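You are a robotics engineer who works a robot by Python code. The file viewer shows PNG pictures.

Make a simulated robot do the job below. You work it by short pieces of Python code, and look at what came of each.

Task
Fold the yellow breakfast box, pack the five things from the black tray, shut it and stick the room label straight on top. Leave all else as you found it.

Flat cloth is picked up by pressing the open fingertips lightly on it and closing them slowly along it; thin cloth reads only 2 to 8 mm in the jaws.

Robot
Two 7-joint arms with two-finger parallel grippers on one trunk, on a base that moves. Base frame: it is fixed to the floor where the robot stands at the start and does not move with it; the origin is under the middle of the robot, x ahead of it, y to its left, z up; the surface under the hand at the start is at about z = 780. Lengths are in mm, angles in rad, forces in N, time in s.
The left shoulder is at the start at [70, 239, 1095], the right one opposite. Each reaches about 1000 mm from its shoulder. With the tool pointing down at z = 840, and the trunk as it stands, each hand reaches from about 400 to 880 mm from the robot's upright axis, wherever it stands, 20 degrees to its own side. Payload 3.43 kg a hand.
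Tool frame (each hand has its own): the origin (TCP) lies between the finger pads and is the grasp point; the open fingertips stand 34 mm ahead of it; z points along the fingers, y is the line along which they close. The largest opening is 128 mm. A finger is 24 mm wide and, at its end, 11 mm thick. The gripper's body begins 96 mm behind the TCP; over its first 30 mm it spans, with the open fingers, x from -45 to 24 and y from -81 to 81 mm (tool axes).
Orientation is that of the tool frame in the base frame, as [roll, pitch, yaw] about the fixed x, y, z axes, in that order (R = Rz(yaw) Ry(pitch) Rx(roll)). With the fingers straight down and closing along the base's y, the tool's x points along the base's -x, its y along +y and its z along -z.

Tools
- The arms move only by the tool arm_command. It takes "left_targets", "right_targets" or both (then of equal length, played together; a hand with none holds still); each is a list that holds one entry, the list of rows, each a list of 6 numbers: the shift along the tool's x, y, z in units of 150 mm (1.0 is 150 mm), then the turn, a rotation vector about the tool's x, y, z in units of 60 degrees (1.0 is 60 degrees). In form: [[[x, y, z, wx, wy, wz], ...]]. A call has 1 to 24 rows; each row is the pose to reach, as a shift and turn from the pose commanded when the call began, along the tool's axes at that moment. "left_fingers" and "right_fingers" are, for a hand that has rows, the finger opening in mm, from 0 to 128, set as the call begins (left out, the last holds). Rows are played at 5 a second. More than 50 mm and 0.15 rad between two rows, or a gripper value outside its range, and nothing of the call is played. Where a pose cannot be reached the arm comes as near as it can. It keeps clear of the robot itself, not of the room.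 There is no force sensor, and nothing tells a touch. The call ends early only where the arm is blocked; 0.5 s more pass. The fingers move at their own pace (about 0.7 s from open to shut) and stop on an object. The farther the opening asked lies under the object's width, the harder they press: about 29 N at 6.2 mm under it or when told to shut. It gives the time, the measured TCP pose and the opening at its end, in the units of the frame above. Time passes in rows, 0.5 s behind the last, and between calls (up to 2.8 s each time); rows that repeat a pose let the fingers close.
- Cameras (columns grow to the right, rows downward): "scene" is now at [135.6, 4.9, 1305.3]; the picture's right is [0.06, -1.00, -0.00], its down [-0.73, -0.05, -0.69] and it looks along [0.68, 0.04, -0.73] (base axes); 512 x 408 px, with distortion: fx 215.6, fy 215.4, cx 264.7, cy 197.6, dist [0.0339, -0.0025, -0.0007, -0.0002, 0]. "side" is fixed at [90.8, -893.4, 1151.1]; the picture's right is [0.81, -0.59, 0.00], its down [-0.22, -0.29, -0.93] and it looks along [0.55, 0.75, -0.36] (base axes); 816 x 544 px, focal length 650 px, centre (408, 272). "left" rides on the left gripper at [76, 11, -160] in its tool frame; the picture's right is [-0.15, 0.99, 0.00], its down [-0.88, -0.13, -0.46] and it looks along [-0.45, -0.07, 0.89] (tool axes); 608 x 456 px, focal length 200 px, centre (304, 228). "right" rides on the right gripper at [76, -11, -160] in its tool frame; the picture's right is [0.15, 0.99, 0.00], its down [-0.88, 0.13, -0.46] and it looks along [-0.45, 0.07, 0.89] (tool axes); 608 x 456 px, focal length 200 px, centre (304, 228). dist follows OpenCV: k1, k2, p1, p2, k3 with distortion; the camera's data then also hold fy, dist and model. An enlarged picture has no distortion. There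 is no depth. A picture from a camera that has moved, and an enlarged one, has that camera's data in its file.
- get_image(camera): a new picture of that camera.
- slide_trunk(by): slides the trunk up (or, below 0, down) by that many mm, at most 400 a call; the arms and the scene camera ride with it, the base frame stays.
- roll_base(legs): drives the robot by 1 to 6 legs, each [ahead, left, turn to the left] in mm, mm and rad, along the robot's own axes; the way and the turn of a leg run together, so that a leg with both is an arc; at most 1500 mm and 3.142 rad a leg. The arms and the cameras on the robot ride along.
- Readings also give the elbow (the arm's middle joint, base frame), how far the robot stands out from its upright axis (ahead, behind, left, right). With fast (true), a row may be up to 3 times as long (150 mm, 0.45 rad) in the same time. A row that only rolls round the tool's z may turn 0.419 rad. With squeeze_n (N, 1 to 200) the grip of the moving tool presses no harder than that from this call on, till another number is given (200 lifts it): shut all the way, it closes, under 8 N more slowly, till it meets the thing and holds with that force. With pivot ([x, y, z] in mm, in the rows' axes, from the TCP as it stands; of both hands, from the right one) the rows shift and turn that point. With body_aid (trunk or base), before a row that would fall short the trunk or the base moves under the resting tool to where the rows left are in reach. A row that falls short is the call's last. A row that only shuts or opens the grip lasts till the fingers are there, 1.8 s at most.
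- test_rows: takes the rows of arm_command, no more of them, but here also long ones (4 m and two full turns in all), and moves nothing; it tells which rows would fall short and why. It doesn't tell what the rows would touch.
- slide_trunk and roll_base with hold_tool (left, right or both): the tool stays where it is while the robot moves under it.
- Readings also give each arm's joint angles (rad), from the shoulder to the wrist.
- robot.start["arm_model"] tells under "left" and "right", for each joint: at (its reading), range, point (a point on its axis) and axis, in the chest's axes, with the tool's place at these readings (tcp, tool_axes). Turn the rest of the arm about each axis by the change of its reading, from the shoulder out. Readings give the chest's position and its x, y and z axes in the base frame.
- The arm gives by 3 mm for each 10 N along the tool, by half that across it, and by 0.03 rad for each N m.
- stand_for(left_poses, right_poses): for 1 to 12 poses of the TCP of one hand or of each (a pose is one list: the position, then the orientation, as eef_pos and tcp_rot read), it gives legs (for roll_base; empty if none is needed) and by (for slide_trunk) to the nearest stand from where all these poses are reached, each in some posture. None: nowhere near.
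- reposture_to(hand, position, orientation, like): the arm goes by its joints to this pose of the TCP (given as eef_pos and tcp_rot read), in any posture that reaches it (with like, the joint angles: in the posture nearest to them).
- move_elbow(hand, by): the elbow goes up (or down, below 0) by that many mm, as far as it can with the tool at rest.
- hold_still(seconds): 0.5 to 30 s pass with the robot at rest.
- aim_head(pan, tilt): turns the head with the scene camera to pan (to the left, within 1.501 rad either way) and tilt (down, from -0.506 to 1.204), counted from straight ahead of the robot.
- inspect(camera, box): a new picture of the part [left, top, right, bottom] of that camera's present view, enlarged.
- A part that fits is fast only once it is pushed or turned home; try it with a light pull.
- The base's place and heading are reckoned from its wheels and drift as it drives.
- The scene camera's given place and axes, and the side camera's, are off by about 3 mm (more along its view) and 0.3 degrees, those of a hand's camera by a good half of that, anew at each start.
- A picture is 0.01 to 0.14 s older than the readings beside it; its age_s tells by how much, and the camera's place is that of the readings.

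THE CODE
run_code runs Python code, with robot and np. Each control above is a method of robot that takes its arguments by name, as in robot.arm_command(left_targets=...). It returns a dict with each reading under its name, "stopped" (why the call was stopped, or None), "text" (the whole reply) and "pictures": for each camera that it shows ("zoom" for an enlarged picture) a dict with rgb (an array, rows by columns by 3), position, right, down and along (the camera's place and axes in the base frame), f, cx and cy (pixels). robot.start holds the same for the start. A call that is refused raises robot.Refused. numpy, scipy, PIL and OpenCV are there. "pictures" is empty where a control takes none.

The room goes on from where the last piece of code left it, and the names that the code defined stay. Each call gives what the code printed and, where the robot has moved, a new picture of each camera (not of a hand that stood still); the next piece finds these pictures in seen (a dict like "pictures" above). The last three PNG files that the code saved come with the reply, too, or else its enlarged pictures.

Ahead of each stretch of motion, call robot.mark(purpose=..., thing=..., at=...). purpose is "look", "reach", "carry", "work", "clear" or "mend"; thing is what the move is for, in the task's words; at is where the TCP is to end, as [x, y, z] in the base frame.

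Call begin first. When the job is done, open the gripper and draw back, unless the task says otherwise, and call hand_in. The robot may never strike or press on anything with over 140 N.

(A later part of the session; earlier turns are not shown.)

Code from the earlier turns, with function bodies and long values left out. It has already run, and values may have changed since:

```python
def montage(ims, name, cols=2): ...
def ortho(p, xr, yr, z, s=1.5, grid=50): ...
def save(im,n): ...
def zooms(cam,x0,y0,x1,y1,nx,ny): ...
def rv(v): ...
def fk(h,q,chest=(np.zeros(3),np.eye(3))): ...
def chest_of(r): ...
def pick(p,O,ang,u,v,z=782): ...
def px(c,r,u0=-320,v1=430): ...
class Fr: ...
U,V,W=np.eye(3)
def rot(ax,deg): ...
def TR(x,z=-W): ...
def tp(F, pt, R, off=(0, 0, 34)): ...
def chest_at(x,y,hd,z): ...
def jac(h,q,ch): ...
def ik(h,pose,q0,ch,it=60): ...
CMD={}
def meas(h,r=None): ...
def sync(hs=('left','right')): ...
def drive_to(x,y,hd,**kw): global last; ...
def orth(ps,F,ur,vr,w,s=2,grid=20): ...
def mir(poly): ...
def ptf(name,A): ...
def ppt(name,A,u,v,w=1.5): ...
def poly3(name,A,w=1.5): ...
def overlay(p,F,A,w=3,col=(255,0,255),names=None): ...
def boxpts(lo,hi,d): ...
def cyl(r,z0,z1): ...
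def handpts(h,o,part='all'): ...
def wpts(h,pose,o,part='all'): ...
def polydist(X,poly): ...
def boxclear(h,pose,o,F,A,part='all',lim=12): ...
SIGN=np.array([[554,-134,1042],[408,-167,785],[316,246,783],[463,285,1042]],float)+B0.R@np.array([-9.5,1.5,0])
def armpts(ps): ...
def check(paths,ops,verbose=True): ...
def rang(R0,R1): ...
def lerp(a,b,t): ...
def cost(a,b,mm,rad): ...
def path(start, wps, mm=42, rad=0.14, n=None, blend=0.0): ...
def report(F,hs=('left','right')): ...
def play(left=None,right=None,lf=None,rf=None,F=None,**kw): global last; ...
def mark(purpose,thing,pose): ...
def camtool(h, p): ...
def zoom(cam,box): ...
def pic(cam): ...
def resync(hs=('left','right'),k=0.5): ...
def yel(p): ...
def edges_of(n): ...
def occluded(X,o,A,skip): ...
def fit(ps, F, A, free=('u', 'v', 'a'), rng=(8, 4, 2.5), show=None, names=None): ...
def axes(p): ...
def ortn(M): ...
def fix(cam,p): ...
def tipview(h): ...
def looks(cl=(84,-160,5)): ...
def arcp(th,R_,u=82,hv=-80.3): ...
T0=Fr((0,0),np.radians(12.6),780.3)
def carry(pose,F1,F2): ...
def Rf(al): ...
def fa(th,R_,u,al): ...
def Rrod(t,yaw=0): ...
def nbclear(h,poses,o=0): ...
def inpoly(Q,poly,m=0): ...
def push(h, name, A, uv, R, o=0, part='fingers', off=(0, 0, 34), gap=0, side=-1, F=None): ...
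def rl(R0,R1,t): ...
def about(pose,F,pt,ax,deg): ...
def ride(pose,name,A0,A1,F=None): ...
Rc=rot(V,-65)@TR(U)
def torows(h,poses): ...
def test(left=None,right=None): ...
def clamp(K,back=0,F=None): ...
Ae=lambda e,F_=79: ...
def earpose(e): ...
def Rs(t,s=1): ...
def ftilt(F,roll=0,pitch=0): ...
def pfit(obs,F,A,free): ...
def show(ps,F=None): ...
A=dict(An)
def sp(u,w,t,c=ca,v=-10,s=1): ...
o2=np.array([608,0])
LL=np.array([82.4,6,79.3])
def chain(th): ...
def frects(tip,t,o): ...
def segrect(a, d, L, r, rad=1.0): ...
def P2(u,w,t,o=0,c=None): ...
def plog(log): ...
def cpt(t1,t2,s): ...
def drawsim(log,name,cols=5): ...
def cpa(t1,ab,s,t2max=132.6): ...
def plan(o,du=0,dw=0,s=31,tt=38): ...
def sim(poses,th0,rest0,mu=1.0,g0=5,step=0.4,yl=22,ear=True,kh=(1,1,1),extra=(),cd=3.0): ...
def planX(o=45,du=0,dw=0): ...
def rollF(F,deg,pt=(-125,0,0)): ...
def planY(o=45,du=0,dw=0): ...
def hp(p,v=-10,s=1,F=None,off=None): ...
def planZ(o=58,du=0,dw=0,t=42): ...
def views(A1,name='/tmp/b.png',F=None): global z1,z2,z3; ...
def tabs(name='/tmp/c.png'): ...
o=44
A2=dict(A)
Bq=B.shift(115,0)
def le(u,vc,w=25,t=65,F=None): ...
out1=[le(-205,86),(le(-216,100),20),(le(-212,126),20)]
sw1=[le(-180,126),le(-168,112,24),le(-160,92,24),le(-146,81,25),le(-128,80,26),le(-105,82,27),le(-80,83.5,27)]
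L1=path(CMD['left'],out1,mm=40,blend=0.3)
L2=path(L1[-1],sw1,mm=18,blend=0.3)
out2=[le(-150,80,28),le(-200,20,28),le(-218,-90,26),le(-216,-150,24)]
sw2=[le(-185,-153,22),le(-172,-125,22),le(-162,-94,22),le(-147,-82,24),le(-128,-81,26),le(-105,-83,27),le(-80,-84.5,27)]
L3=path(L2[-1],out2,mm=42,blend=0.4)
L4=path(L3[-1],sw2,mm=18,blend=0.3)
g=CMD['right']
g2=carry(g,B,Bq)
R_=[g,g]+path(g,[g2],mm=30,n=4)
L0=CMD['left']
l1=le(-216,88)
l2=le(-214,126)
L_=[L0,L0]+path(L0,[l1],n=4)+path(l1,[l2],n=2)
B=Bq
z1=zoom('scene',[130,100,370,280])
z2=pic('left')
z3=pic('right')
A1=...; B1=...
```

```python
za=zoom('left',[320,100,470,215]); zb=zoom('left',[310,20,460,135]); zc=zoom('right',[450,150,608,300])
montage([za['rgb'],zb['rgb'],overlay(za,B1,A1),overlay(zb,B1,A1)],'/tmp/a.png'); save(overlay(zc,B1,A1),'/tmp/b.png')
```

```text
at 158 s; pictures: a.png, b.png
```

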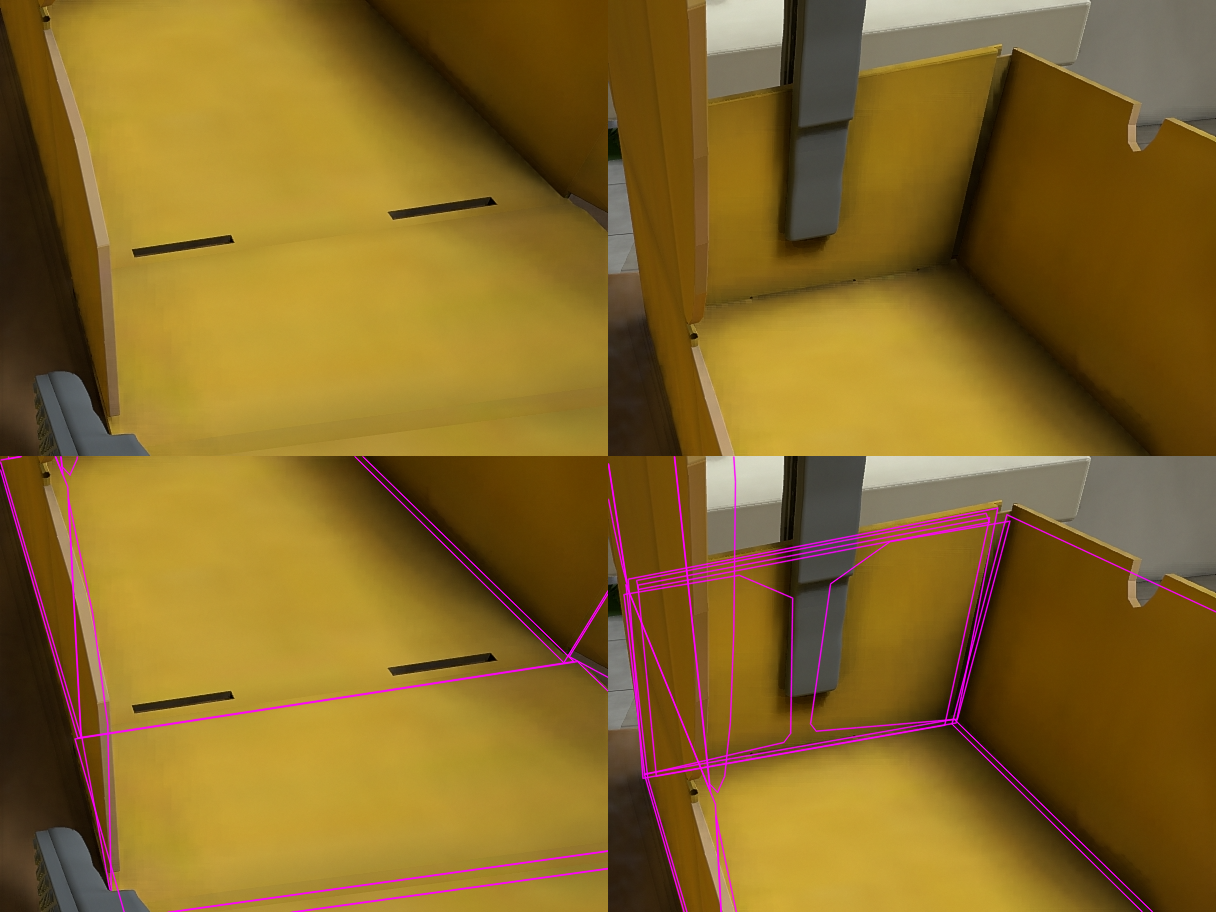

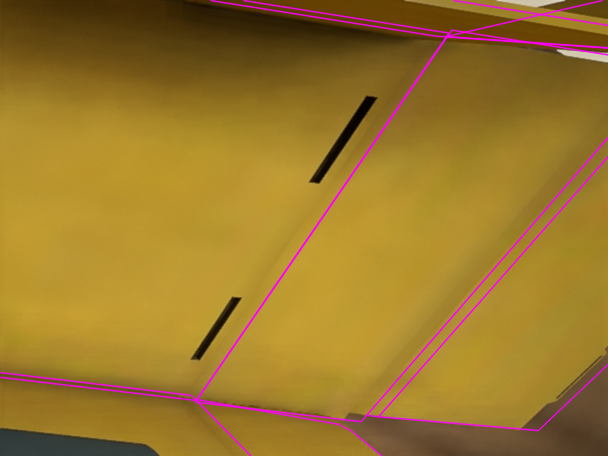

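```python
obs=[(za,'floor',(-119.4,60.5,3),np.array((133,253.5))),(za,'floor',(-119.4,27,3),np.array((233,239))),(za,'floor',(-119.4,-27,3),np.array((390,216))),(za,'floor',(-119.4,-60.5,3),np.array((494,201))),
(zc,'floor',(-119.4,-60.5,3),np.array((372,97))),(zc,'floor',(-119.4,-27,3),np.array((314,182))),(zc,'floor',(-119.4,27,3),np.array((237,297))),(zc,'floor',(-119.4,60.5,3),np.array((195,359))),
(zb,'F',(123,-162,1.5),np.array((1016,49))-o2),(zb,'floor',(118,-27,3),np.array((855,281))-o2),(zb,'floor',(118,27,3),np.array((751,298))-o2),(za,'K',(-123,163,1.5),np.array((46,14))),(za,'eKL',(-200.5,143.5,1.5),np.array((103,247))),(za,'eKL',(-200.5,88,1.5),np.array((113,414)))]
B2,A2=pfit(obs,B,A1,['u','v','a','z','r','F','K','eKL'])
B2,A2=pfit(obs,B,A1,['u','v','a','F','K','eKL'])
```

```text
pfit {'u': 1.6, 'v': -2.3, 'a': -0.1, 'z': 0.5, 'r': -0.3, 'F': 84.3, 'K': 85.8, 'eKL': 0.1} res 3.2
pfit {'u': 1.7, 'v': -2.5, 'a': -0.1, 'F': 84.0, 'K': 85.7, 'eKL': 0.1} res 3.9
at 158 s; pictures: none, as the robot has not moved
```

```python
B=B.shift(0,-2); A.update(F=84,K=86,eKL=0,eFL=-22,lid=-1.5)
def le(u,vc,w=25,t=65,F=None): return tp(F or B,(u,vc,w),rot(V,65-t)@Rc)
sw1=[le(-182,127),le(-168,113,24),le(-160,93,24),le(-146,82,25),le(-130,81,26),le(-117,82,27)]
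L_=path(CMD['left'],sw1,mm=18,blend=0.3); print(len(L_))
mark('work','left back ear of the box',L_[-1])
play(L_,None,F=B); report(B,['right'])
z1=zoom('scene',[130,100,370,280]); z2=zoom('left',[200,20,520,260]); z3=zoom('right',[400,130,608,330])
montage([z['rgb'] for z in (z1,z2,z3)],'/tmp/b.png')
```

```text
7
t 160.3 ["left joints allow a turn about the tool's z of: [4.712, -1.571]"]
left tip [-117.9   81.4   25.4] meas-cmd [-0.9 -0.6 -1.6] rot [-0. -0.  0.] open 44.0 q [0.656, 0.777, -0.867, 1.295, 2.169, -1.15, 1.557] elbow [-456. -236.  219.]
right tip [121.3   0.1  27.6] meas-cmd [-2.5  2.  -0.4] rot [ 0.3 -0.5 -0.1] open 9.1 q [1.702, 0.241, -2.22, 1.812, -1.602, 0.949, -1.63] elbow [390. -57. 498.]
at 160 s; pictures: scene, left, side, b.png
```

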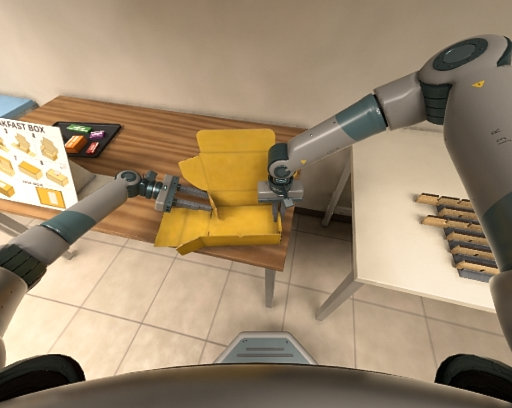

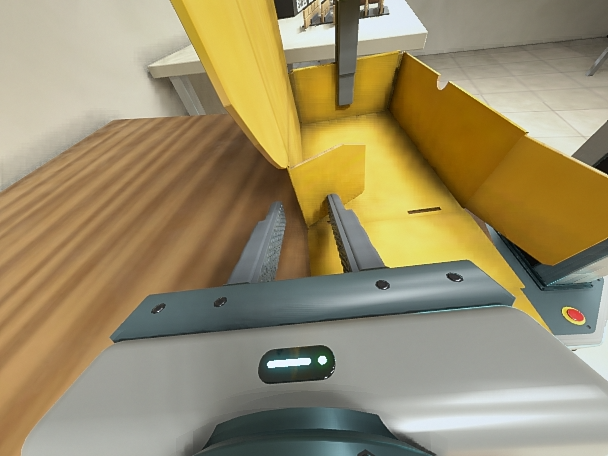

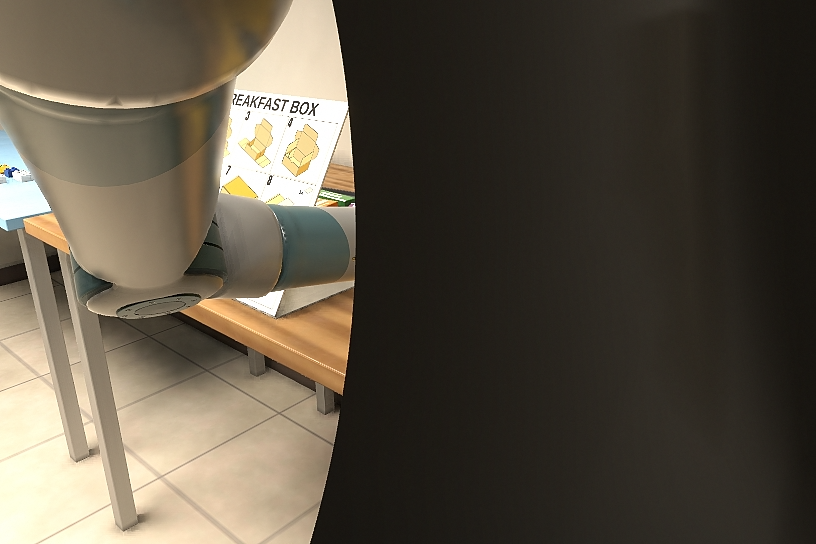

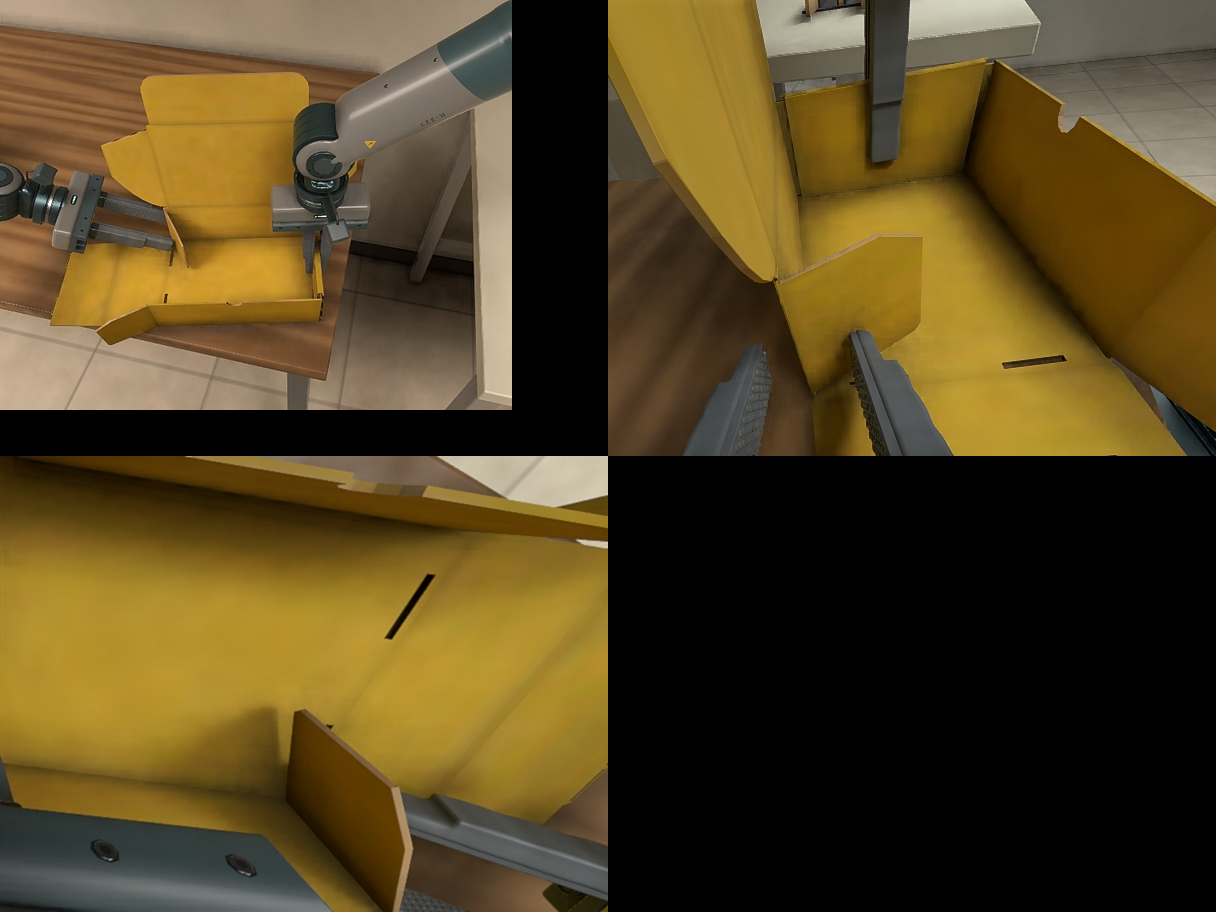

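```python
L_=path(CMD['left'],[le(-78,82.5,28)],mm=14)
mark('work','left back ear of the box',L_[-1])
play(L_,None,F=B)
play([L_[-1]],None,lf=12.5,F=B,squeeze_n=20); report(B,['right'])
z1=zoom('scene',[130,100,370,280]); z2=zoom('left',[240,120,400,260]); z3=zoom('right',[400,180,608,360])
montage([z['rgb'] for z in (z1,z2,z3)],'/tmp/b.png')
```

```text
t 161.3 ["left joints allow a turn about the tool's z of: [4.712, -1.745]"]
left tip [-77.6  81.9  28.1] meas-cmd [ 0.3 -0.7 -0.1] rot [-0.  -0.3  0.2] open 44.4 q [0.661, 0.742, -0.885, 1.347, 2.126, -1.089, 1.62] elbow [-442. -230.  214.]
t 162.7 ["left joints allow a turn about the tool's z of: [4.712, -1.745]"]
left tip [-77.6  81.2  28.2] meas-cmd [ 0.4 -0.9  0.1] rot [-0.5 -0.1 -0.4] open 11.2 q [0.665, 0.74, -0.888, 1.344, 2.126, -1.098, 1.625] elbow [-446. -232.  216.]
right tip [121.5   0.1  27.5] meas-cmd [-2.4  2.  -0.5] rot [ 0.2 -0.6  0.1] open 9.2 q [1.702, 0.241, -2.22, 1.812, -1.6, 0.951, -1.637] elbow [390. -57. 498.]
at 163 s; pictures: scene, left, side, b.png
```

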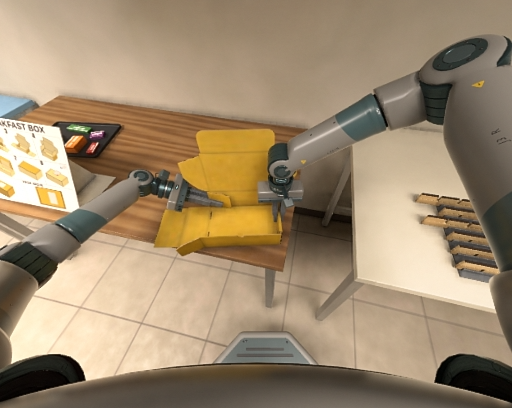

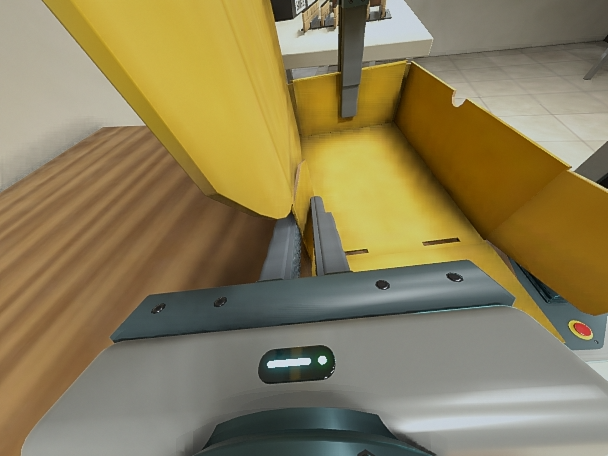

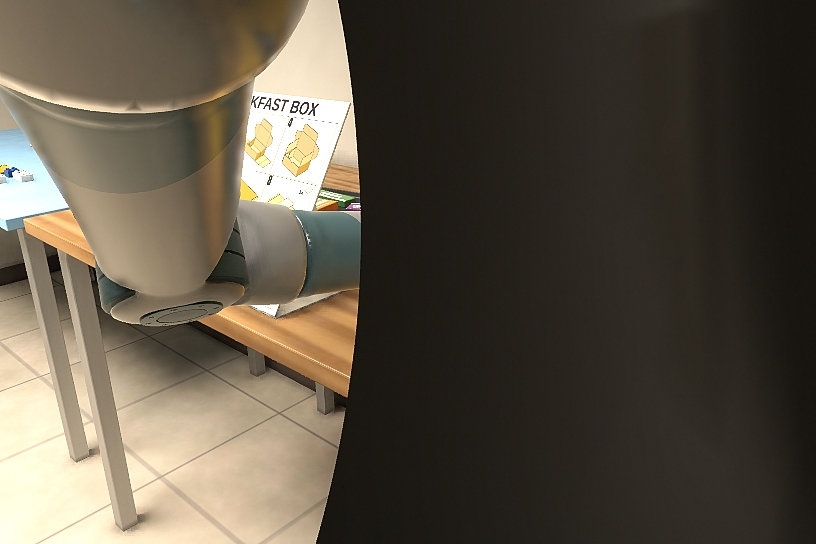

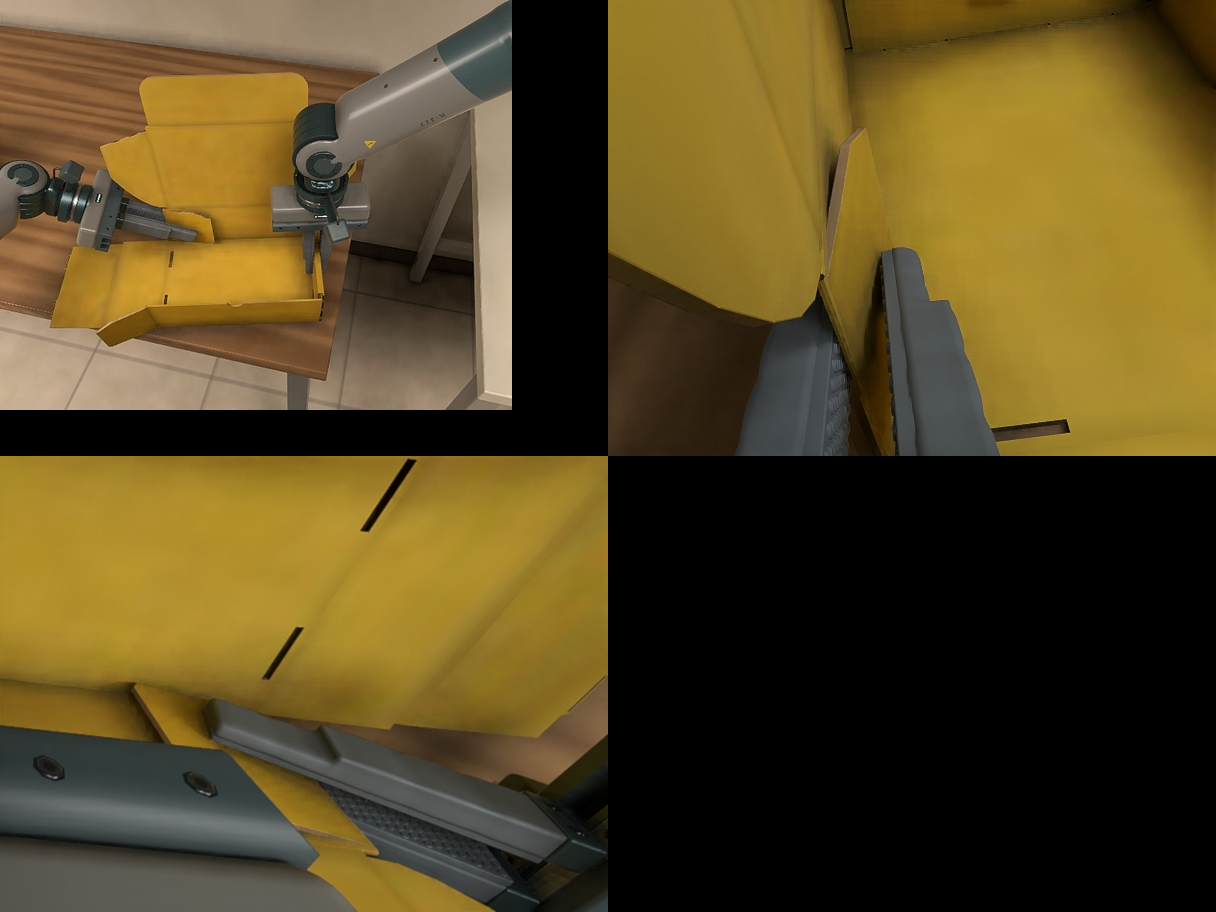

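```python
out2=[(le(-145,80,28),26),le(-195,20,28),le(-218,-60,27),le(-220,-120,25),(le(-212,-153,24),30)]
L_=path(CMD['left'],out2,mm=45,blend=0.35); print(len(L_))
A2=dict(A); A2.update(eKL=88)
print([{k:v for k,v in boxclear('left',p,44,B,A2).items() if k[0]=='e'} for p in L_])
check({'left':L_},{'left':44})
if test(L_):
    mark('reach','left front ear of the box',L_[-1])
    play(L_,None,lf=44,F=B); report(B,['right'])
z1=zoom('scene',[130,100,370,280]); z2=zoom('left',[80,20,400,260]); z3=zoom('right',[400,100,608,330])
montage([z['rgb'] for z in (z1,z2,z3)]+[overlay(z2,B,A2)],'/tmp/b.png')
```

```text
9
[{'eKL': -1.3}, {'eKL': -1.3}, {}, {}, {}, {}, {}, {}, {'eFL': 11.7}]
check 9 rows {'hh': 184.2, 'arm': 294.5, 'sign': 111.3, 'ik': 0.0} {'left': array([ 0.05,  1.26, -0.7 ,  1.82,  2.43, -0.91,  1.26]), 'right': array([ 1.69,  0.25, -2.22,  1.8 , -1.59,  0.94, -1.66])}
every row is in reach
t 165.1 ["left joints allow a turn about the tool's z of: [4.712, -1.92]"]
left tip [-211.8 -153.9   25.6] meas-cmd [ 0.2 -1.   1.5] rot [ 0.1 -0.1  0.3] open 44.2 q [0.044, 1.276, -0.71, 1.843, 2.449, -0.885, 1.243] elbow [-585. -416.  321.]
right tip [120.5  -0.5  28.4] meas-cmd [-3.4  1.4  0.4] rot [ 0.2 -0.7 -0. ] open 9.1 q [1.696, 0.239, -2.22, 1.805, -1.599, 0.948, -1.637] elbow [388. -57. 500.]
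at 165 s; pictures: scene, left, side, b.png
```

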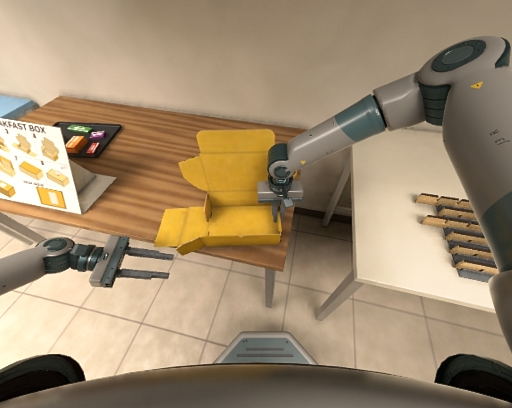

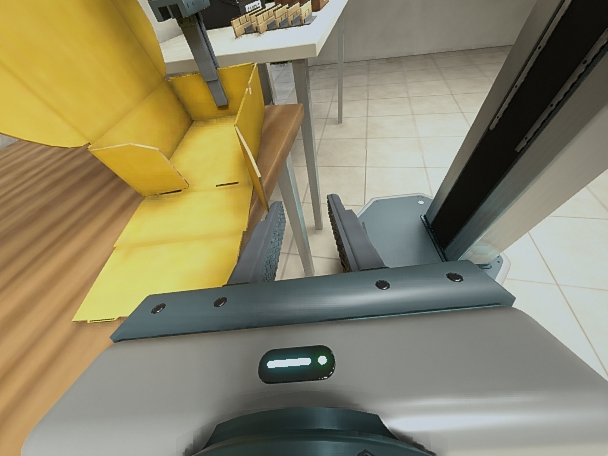

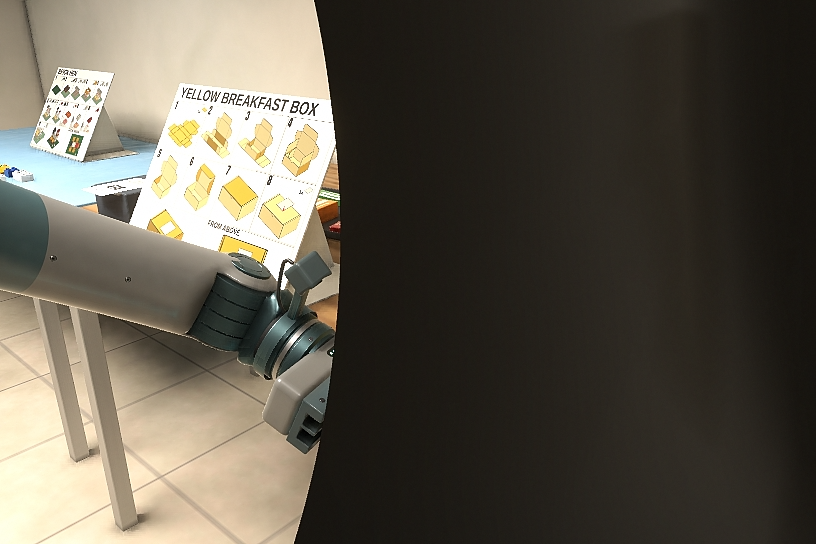

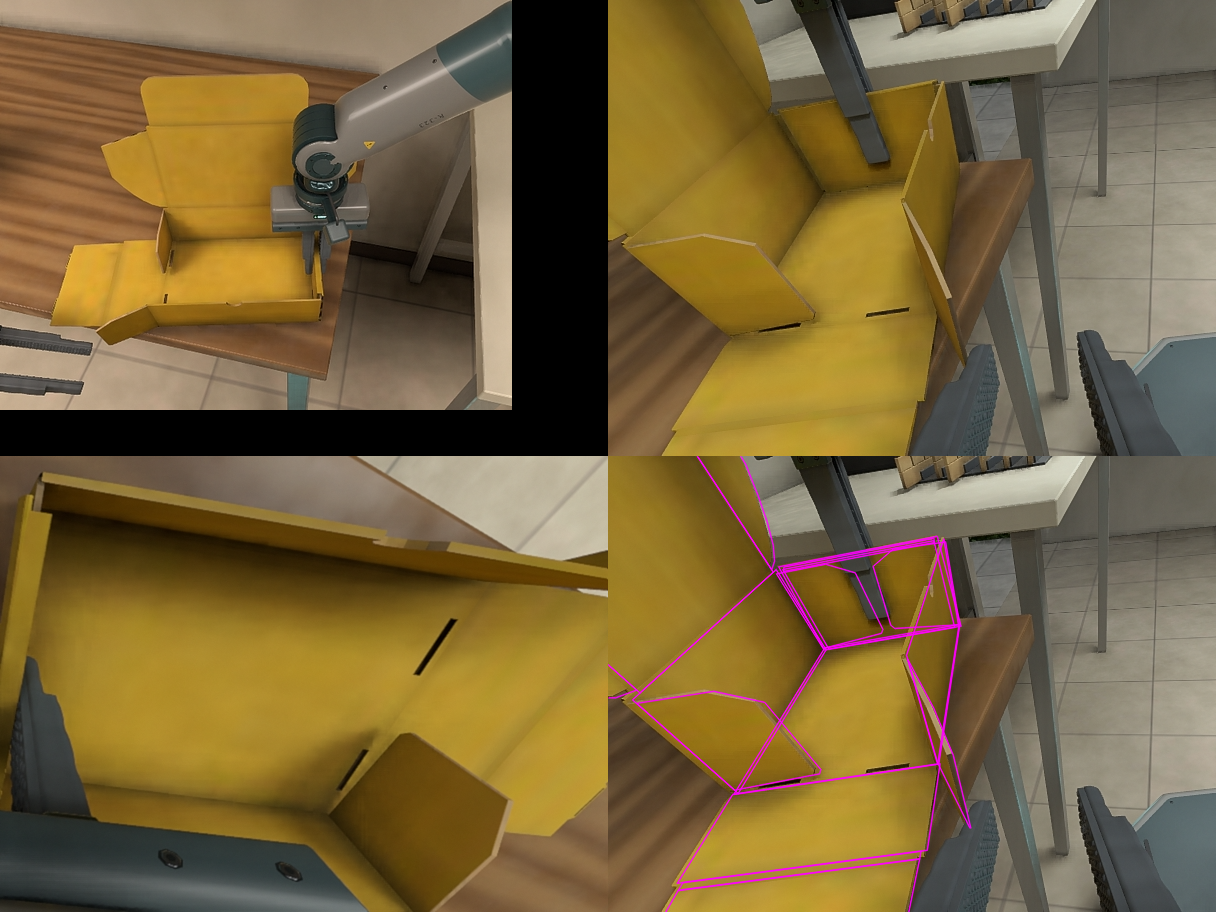

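```python
A.update(eKL=87)
sw2=[le(-187,-153,21),le(-174,-128,20),le(-163,-97,21),le(-147,-83,23),le(-131,-81,25),le(-119,-82,27)]
L_=path(CMD['left'],sw2,mm=18,blend=0.3); print(len(L_))
mark('work','left front ear of the box',L_[-1])
play(L_,None,F=B); report(B,['right'])
z1=zoom('scene',[130,100,370,280]); z2=zoom('left',[120,20,440,260]); z3=zoom('right',[400,100,608,330])
montage([z['rgb'] for z in (z1,z2,z3)],'/tmp/b.png')
```

```text
8
t 167.2 ["left joints allow a turn about the tool's z of: [4.712, -1.92]"]
left tip [-119.5  -84.    26.2] meas-cmd [-0.5 -2.1 -0.8] rot [-0.  -0.   0.3] open 44.2 q [0.33, 1.063, -0.85, 1.822, 2.199, -0.845, 1.567] elbow [-539. -354.  253.]
right tip [122.5  -0.6  28.6] meas-cmd [-1.4  1.3  0.6] rot [ 0.3 -0.6 -0.2] open 9.1 q [1.698, 0.241, -2.22, 1.806, -1.597, 0.949, -1.637] elbow [387. -58. 498.]
at 167 s; pictures: scene, left, side, b.png
```

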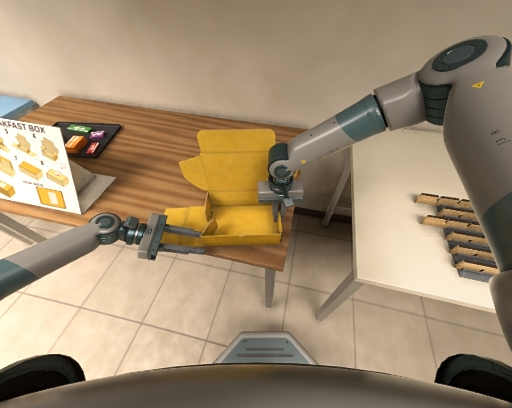

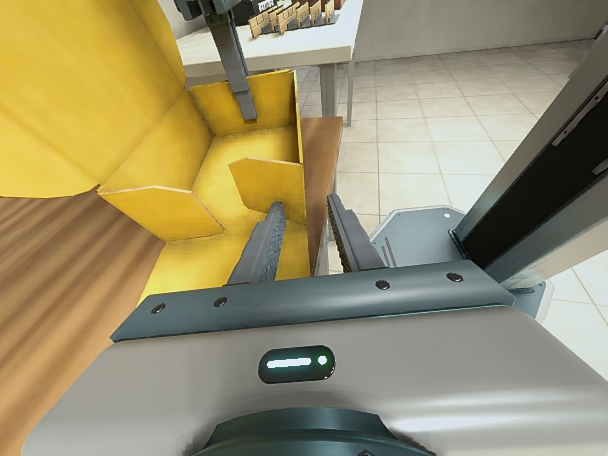

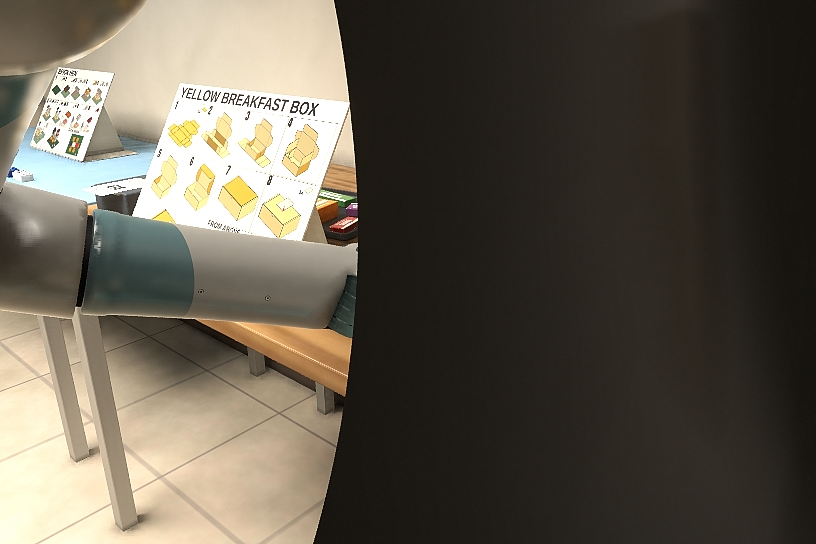

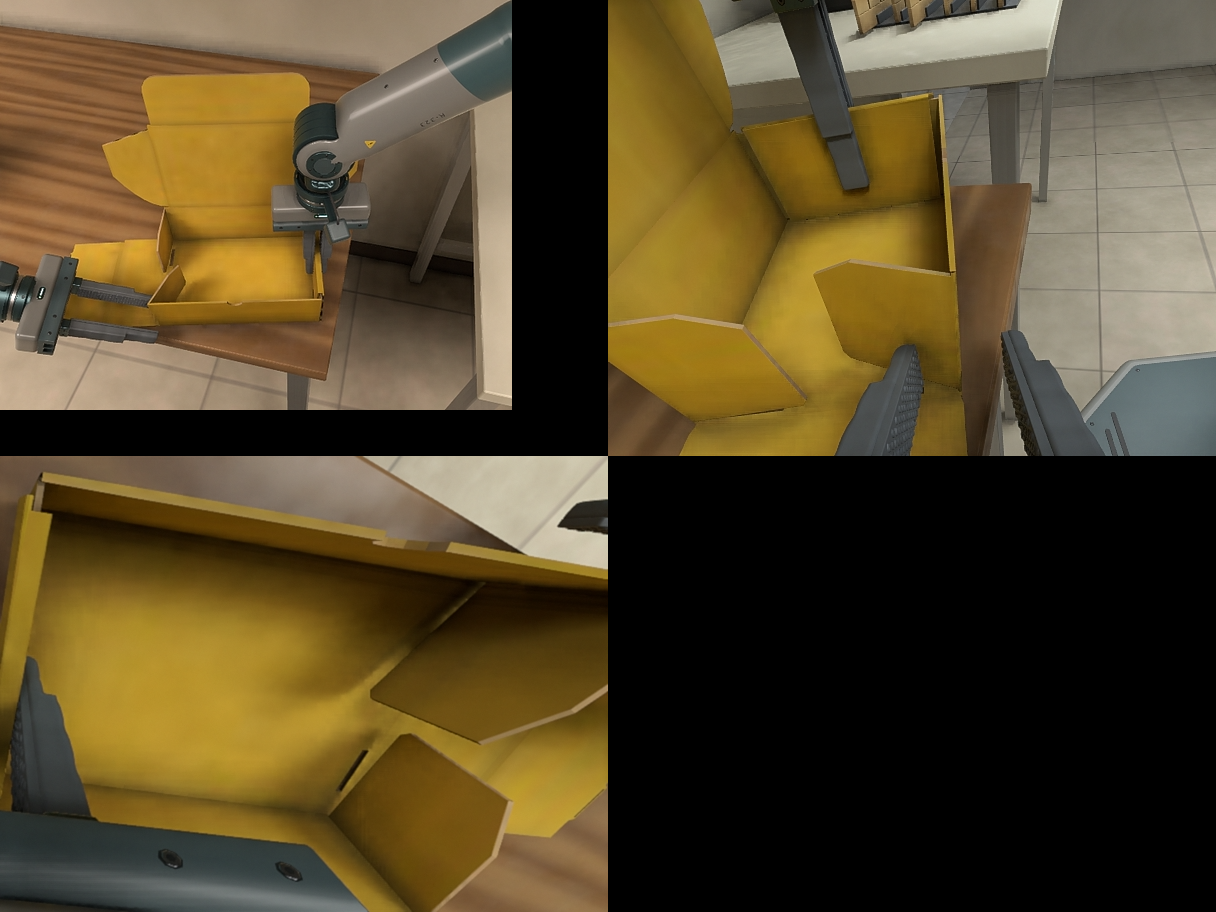

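```python
L_=path(CMD['left'],[le(-78,-82,28)],mm=14)
mark('work','left front ear of the box',L_[-1])
play(L_,None,F=B)
play([L_[-1]],None,lf=12.5,F=B,squeeze_n=20); report(B,['right'])
z1=zoom('scene',[130,100,370,280]); z2=zoom('left',[220,120,380,260]); z3=zoom('right',[400,100,608,300])
montage([z['rgb'] for z in (z1,z2,z3)],'/tmp/b.png')
```

```text
t 168.4 ["left joints allow a turn about the tool's z of: [4.887, -1.92]"]
left tip [-78.  -81.9  26. ] meas-cmd [-0.1 -0.  -2.1] rot [-0.  -0.1  0.3] open 44.3 q [0.37, 1.009, -0.899, 1.864, 2.107, -0.785, 1.672] elbow [-528. -340.  240.]
t 169.9 ["left joints allow a turn about the tool's z of: [4.887, -1.92]"]
left tip [-78.9 -81.7  26.8] meas-cmd [-1.   0.2 -1.2] rot [ 0.1 -0.   0.2] open 11.6 q [0.374, 1.009, -0.901, 1.868, 2.101, -0.782, 1.677] elbow [-525. -337.  240.]
right tip [120.3  -0.8  28.2] meas-cmd [-3.6  1.1  0.2] rot [ 0.2 -0.7  0. ] open 9.1 q [1.698, 0.239, -2.22, 1.806, -1.597, 0.949, -1.639] elbow [390. -55. 496.]
at 170 s; pictures: scene, left, side, b.png
```

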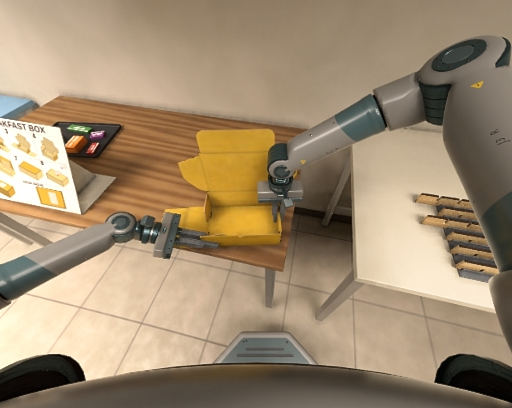

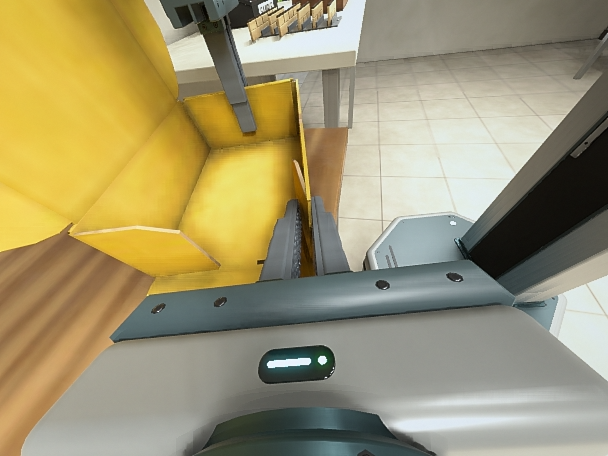

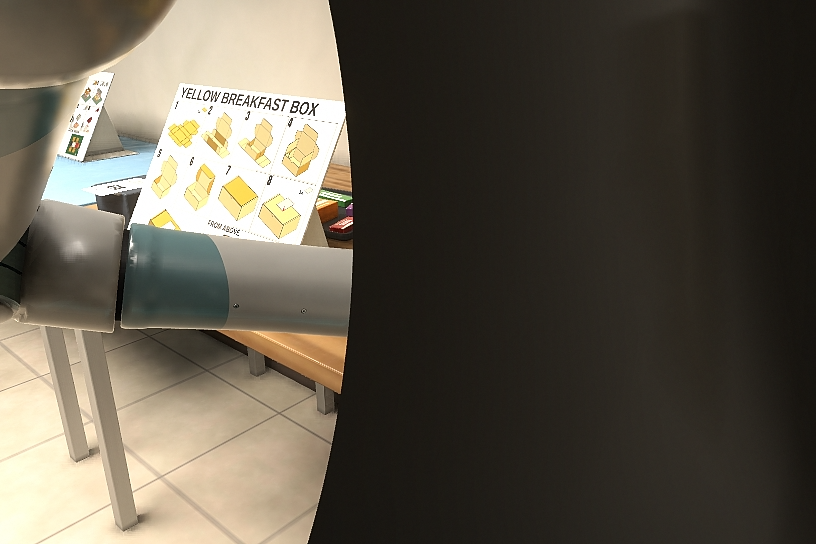

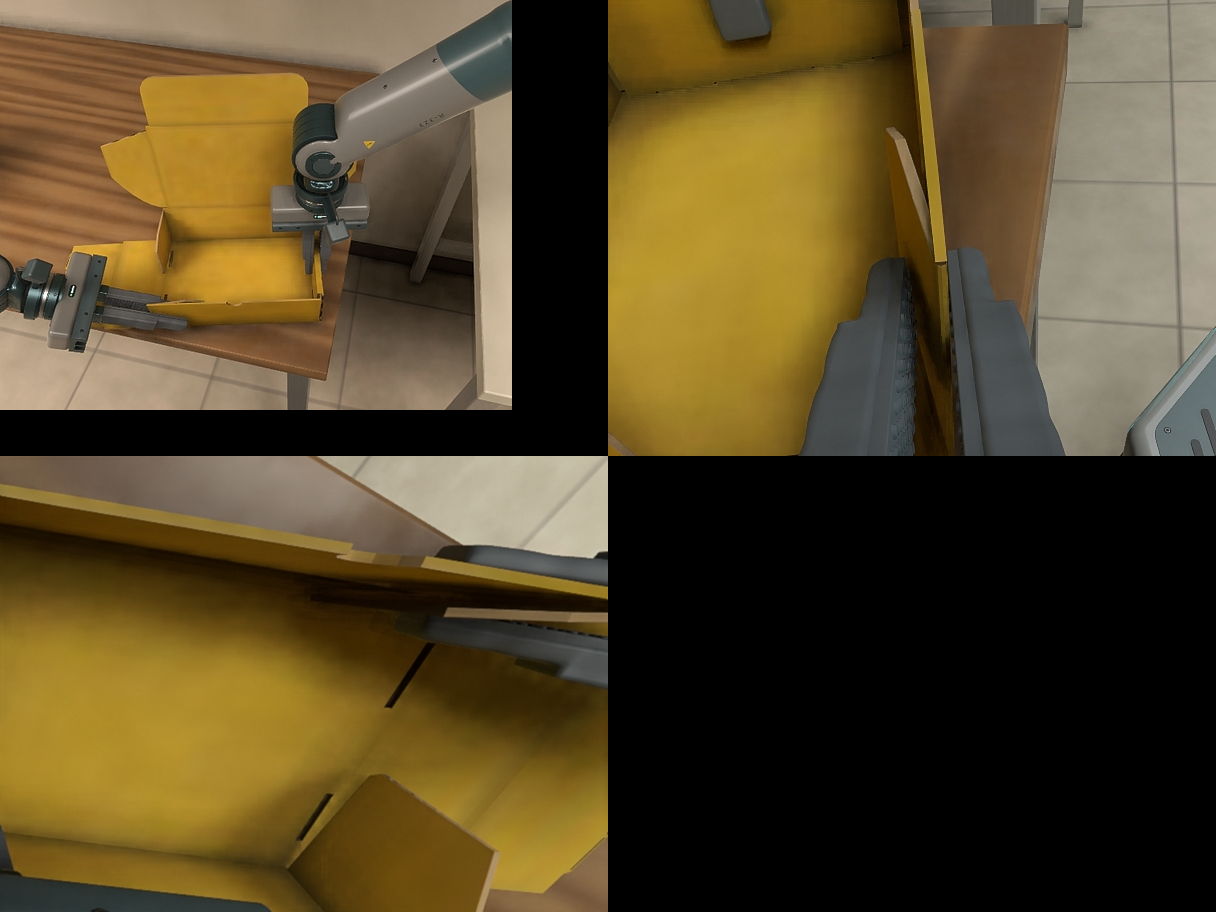

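```python
def palm(p):
    tip,t,o=p; t=np.radians(t); z=np.array([-np.sin(t),-np.cos(t)]); y=np.array([-np.cos(t),np.sin(t)]); return (tip-z*162,y,z,81,32)
def planL(du=0,dw=0,o=62):
    f=lambda u,w,t,o_=0,c=None: P2(u+du,w+dw,t,o_,c)
    pl=[f(208,-82,52),f(204,-45,52),f(197,-10,50),f(190,13,47),f(180,31,45),f(165,47,44)]
    pl.append((pl[-1][0],44,o))
    pl+=[f(141,88,44,o),f(136,106,45,o),f(126,119,46,o),f(109,121,46,o),f(96,112,45,o),f(91,100,42,o)]
    return pl
for mu,kh,du,dw in ((0.02,(1,1,1),0,0),(0.02,(1,.6,.6),3,3),(1.0,(1,1,1),0,0),(1.3,(1,.6,.6),-3,-3)):
    pl=planL(du,dw); lg,th,rs=sim(pl,[0,0,0],[0,0,0],mu,kh=kh,tab=0,g0=1); print(mu,rs.round()); plog(lg)
    print('palm',[round(min(segrect(chain(l[0])[0][k],chain(l[0])[1][k],LL[k],palm(p))[0] for k in range(3))) for l,p in zip(lg,pl[1:])])
    for l,p in zip(lg,pl[1:]): l[1].append(palm(p))
    if du==3: drawsim(lg,'/tmp/a.png')
    if du==-3: drawsim(lg,'/tmp/c.png')
sc=zooms('scene',60,150,330,300,3,2)
im=orth(sc,B,(-520,220),(-220,200),0,s=1.5,grid=50); save(im,'/tmp/b.png')
```

```text
0.02 [41. 27. 25.]
   [7. 4. 4.] abs 15.0 [(2, 1, 79, 0.1, -0.0), 0.1]
   [15.  9.  8.] abs 32.0 [(2, 1, 79, 0.1, -0.0), 0.1]
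   [24. 10.  9.] abs 44.0 [(2, 1, 79, 0.1, -0.0), 0.3]
   [37.  9.  8.] abs 54.0 [(2, 1, 13, 0.3, -0.0), 0.3]
   [50.  8.  7.] abs 65.0 [(0, 0, 61, 0.7, -0.0), (2, 1, 13, 0.0, -0.0), 0.7]
   [76.  6.  5.] abs 87.0 [(0, 0, 70, 1.0, -0.0), 1.0]
   [80.  8.  5.] abs 93.0 [(1, 0, 6, 0.7, -0.0), (2, 0, 0, 0.1, -0.0), 0.9]
   [79. 17. 12.] abs 108.0 [(2, 0, 18, 0.7, -0.0), 0.8]
   [73. 28. 24.] abs 126.0 [(2, 0, 38, 0.6, -0.0), 0.7]
   [72. 37. 33.] abs 141.0 [(2, 0, 43, 0.7, -0.0), 0.7]
   [70. 46. 42.] abs 158.0 [(0, 2, 63, 0.2, 0.0), (2, 0, 52, 0.7, 0.0), 0.7]
   [69. 53. 49.] abs 171.0 [(0, 2, 54, 0.3, 0.0), (2, 0, 53, 0.8, -0.0), 0.8]
palm [13, 17, 21, 22, 26, 59, 78, 103, 124, 124, 109, 100]
0.02 [40. 26. 24.]
   [6. 6. 5.] abs 16.0 [(2, 1, 79, 0.0, -0.0), 0.0]
   [12. 12. 11.] abs 35.0 [(2, 1, 79, 0.1, -0.0), 0.1]
   [24. 12. 10.] abs 45.0 [(2, 1, 17, 0.2, -0.0), 0.2]
   [35. 14. 12.] abs 60.0 [(2, 1, 18, 0.3, -0.0), 0.3]
   [50.  8.  7.] abs 65.0 [(0, 0, 66, 0.7, -0.0), 0.7]
   [75.  8.  7.] abs 89.0 [(0, 0, 73, 0.9, -0.0), 0.9]
   [77. 13.  8.] abs 98.0 [(2, 0, 3, 0.8, -0.0), 0.9]
   [67. 33. 26.] abs 126.0 [(2, 0, 29, 0.6, -0.0), 0.8]
   [54. 41. 38.] abs 134.0 [(2, 0, 63, 0.3, -0.0), 0.6]
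   [63. 41. 38.] abs 141.0 [(0, 2, 80, 0.2, 0.0), (2, 0, 56, 0.3, 0.0), 0.4]
   [69. 45. 41.] abs 154.0 [(0, 2, 67, 0.4, 0.0), (2, 0, 53, 0.4, 0.0), 0.4]
   [68. 52. 48.] abs 167.0 [(0, 2, 58, 0.5, 0.0), (2, 0, 53, 0.5, -0.0), 0.5]
palm [17, 22, 25, 29, 30, 63, 85, 123, 130, 123, 113, 103]
1.0 [44. 24. 20.]
   [7. 4. 4.] abs 15.0 [(2, 1, 79, 0.0, -1.0), 0.1]
   [16.  8.  8.] abs 32.0 [(2, 1, 79, 0.1, -1.0), 0.1]
   [24. 10.  9.] abs 43.0 [(2, 1, 79, 0.1, -1.0), 0.4]
   [37.  8.  7.] abs 52.0 [(2, 1, 13, 0.3, -1.0), 0.4]
   [50.  8.  6.] abs 64.0 [(0, 0, 61, 0.6, -1.0), (2, 1, 13, 0.1, -1.0), 0.6]
   [76.  5.  5.] abs 87.0 [(0, 0, 70, 1.0, -1.0), 1.0]
   [80.  7.  5.] abs 92.0 [(1, 0, 6, 0.7, -1.0), (2, 0, 0, 0.1, -1.0), 0.9]
   [80. 13. 10.] abs 103.0 [(2, 0, 17, 0.5, -1.0), 0.7]
   [80. 20. 16.] abs 115.0 [(2, 0, 32, 0.4, -1.0), 0.5]
   [84. 24. 20.] abs 128.0 [(2, 0, 38, 0.4, -1.0), 0.4]
   [87. 34. 28.] abs 149.0 [(2, 0, 29, 0.9, -0.2), 0.9]
   [87. 47. 39.] abs 173.0 [(2, 0, 28, 1.3, -0.2), 1.3]
palm [13, 16, 20, 22, 26, 58, 76, 98, 115, 125, 123, 114]
1.3 [44. 26. 21.]
   [6. 5. 5.] abs 16.0 [(2, 1, 79, 0.0, -1.3), 1.2]
   [14. 11. 10.] abs 34.0 [(2, 1, 79, 0.1, -1.3), 0.1]
   [24. 11.  9.] abs 44.0 [(2, 1, 8, 0.4, 0.8), 0.5]
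   [37. 10.  8.] abs 55.0 [(2, 1, 8, 0.3, -1.3), 0.5]
   [51. 10.  8.] abs 68.0 [(0, 0, 57, 0.8, -1.2), (2, 1, 9, 0.0, -1.3), 0.8]
   [78.  7.  6.] abs 91.0 [(0, 0, 66, 1.0, -1.3), 1.0]
   [82.  7.  6.] abs 95.0 [(1, 0, 2, 0.7, -1.3), 1.0]
   [81. 17. 12.] abs 110.0 [(2, 0, 14, 0.5, -1.3), 0.7]
   [78. 26. 20.] abs 125.0 [(2, 0, 32, 0.4, -1.3), 0.5]
   [82. 31. 24.] abs 137.0 [(2, 0, 31, 0.4, -1.3), 0.4]
   [86. 40. 31.] abs 157.0 [(2, 0, 30, 0.5, -0.9), 0.5]
   [87. 51. 41.] abs 178.0 [(2, 0, 30, 0.8, -0.8), 0.8]
palm [9, 13, 16, 18, 23, 62, 78, 104, 123, 128, 118, 110]
at 170 s; pictures: a.png, c.png, b.png
```

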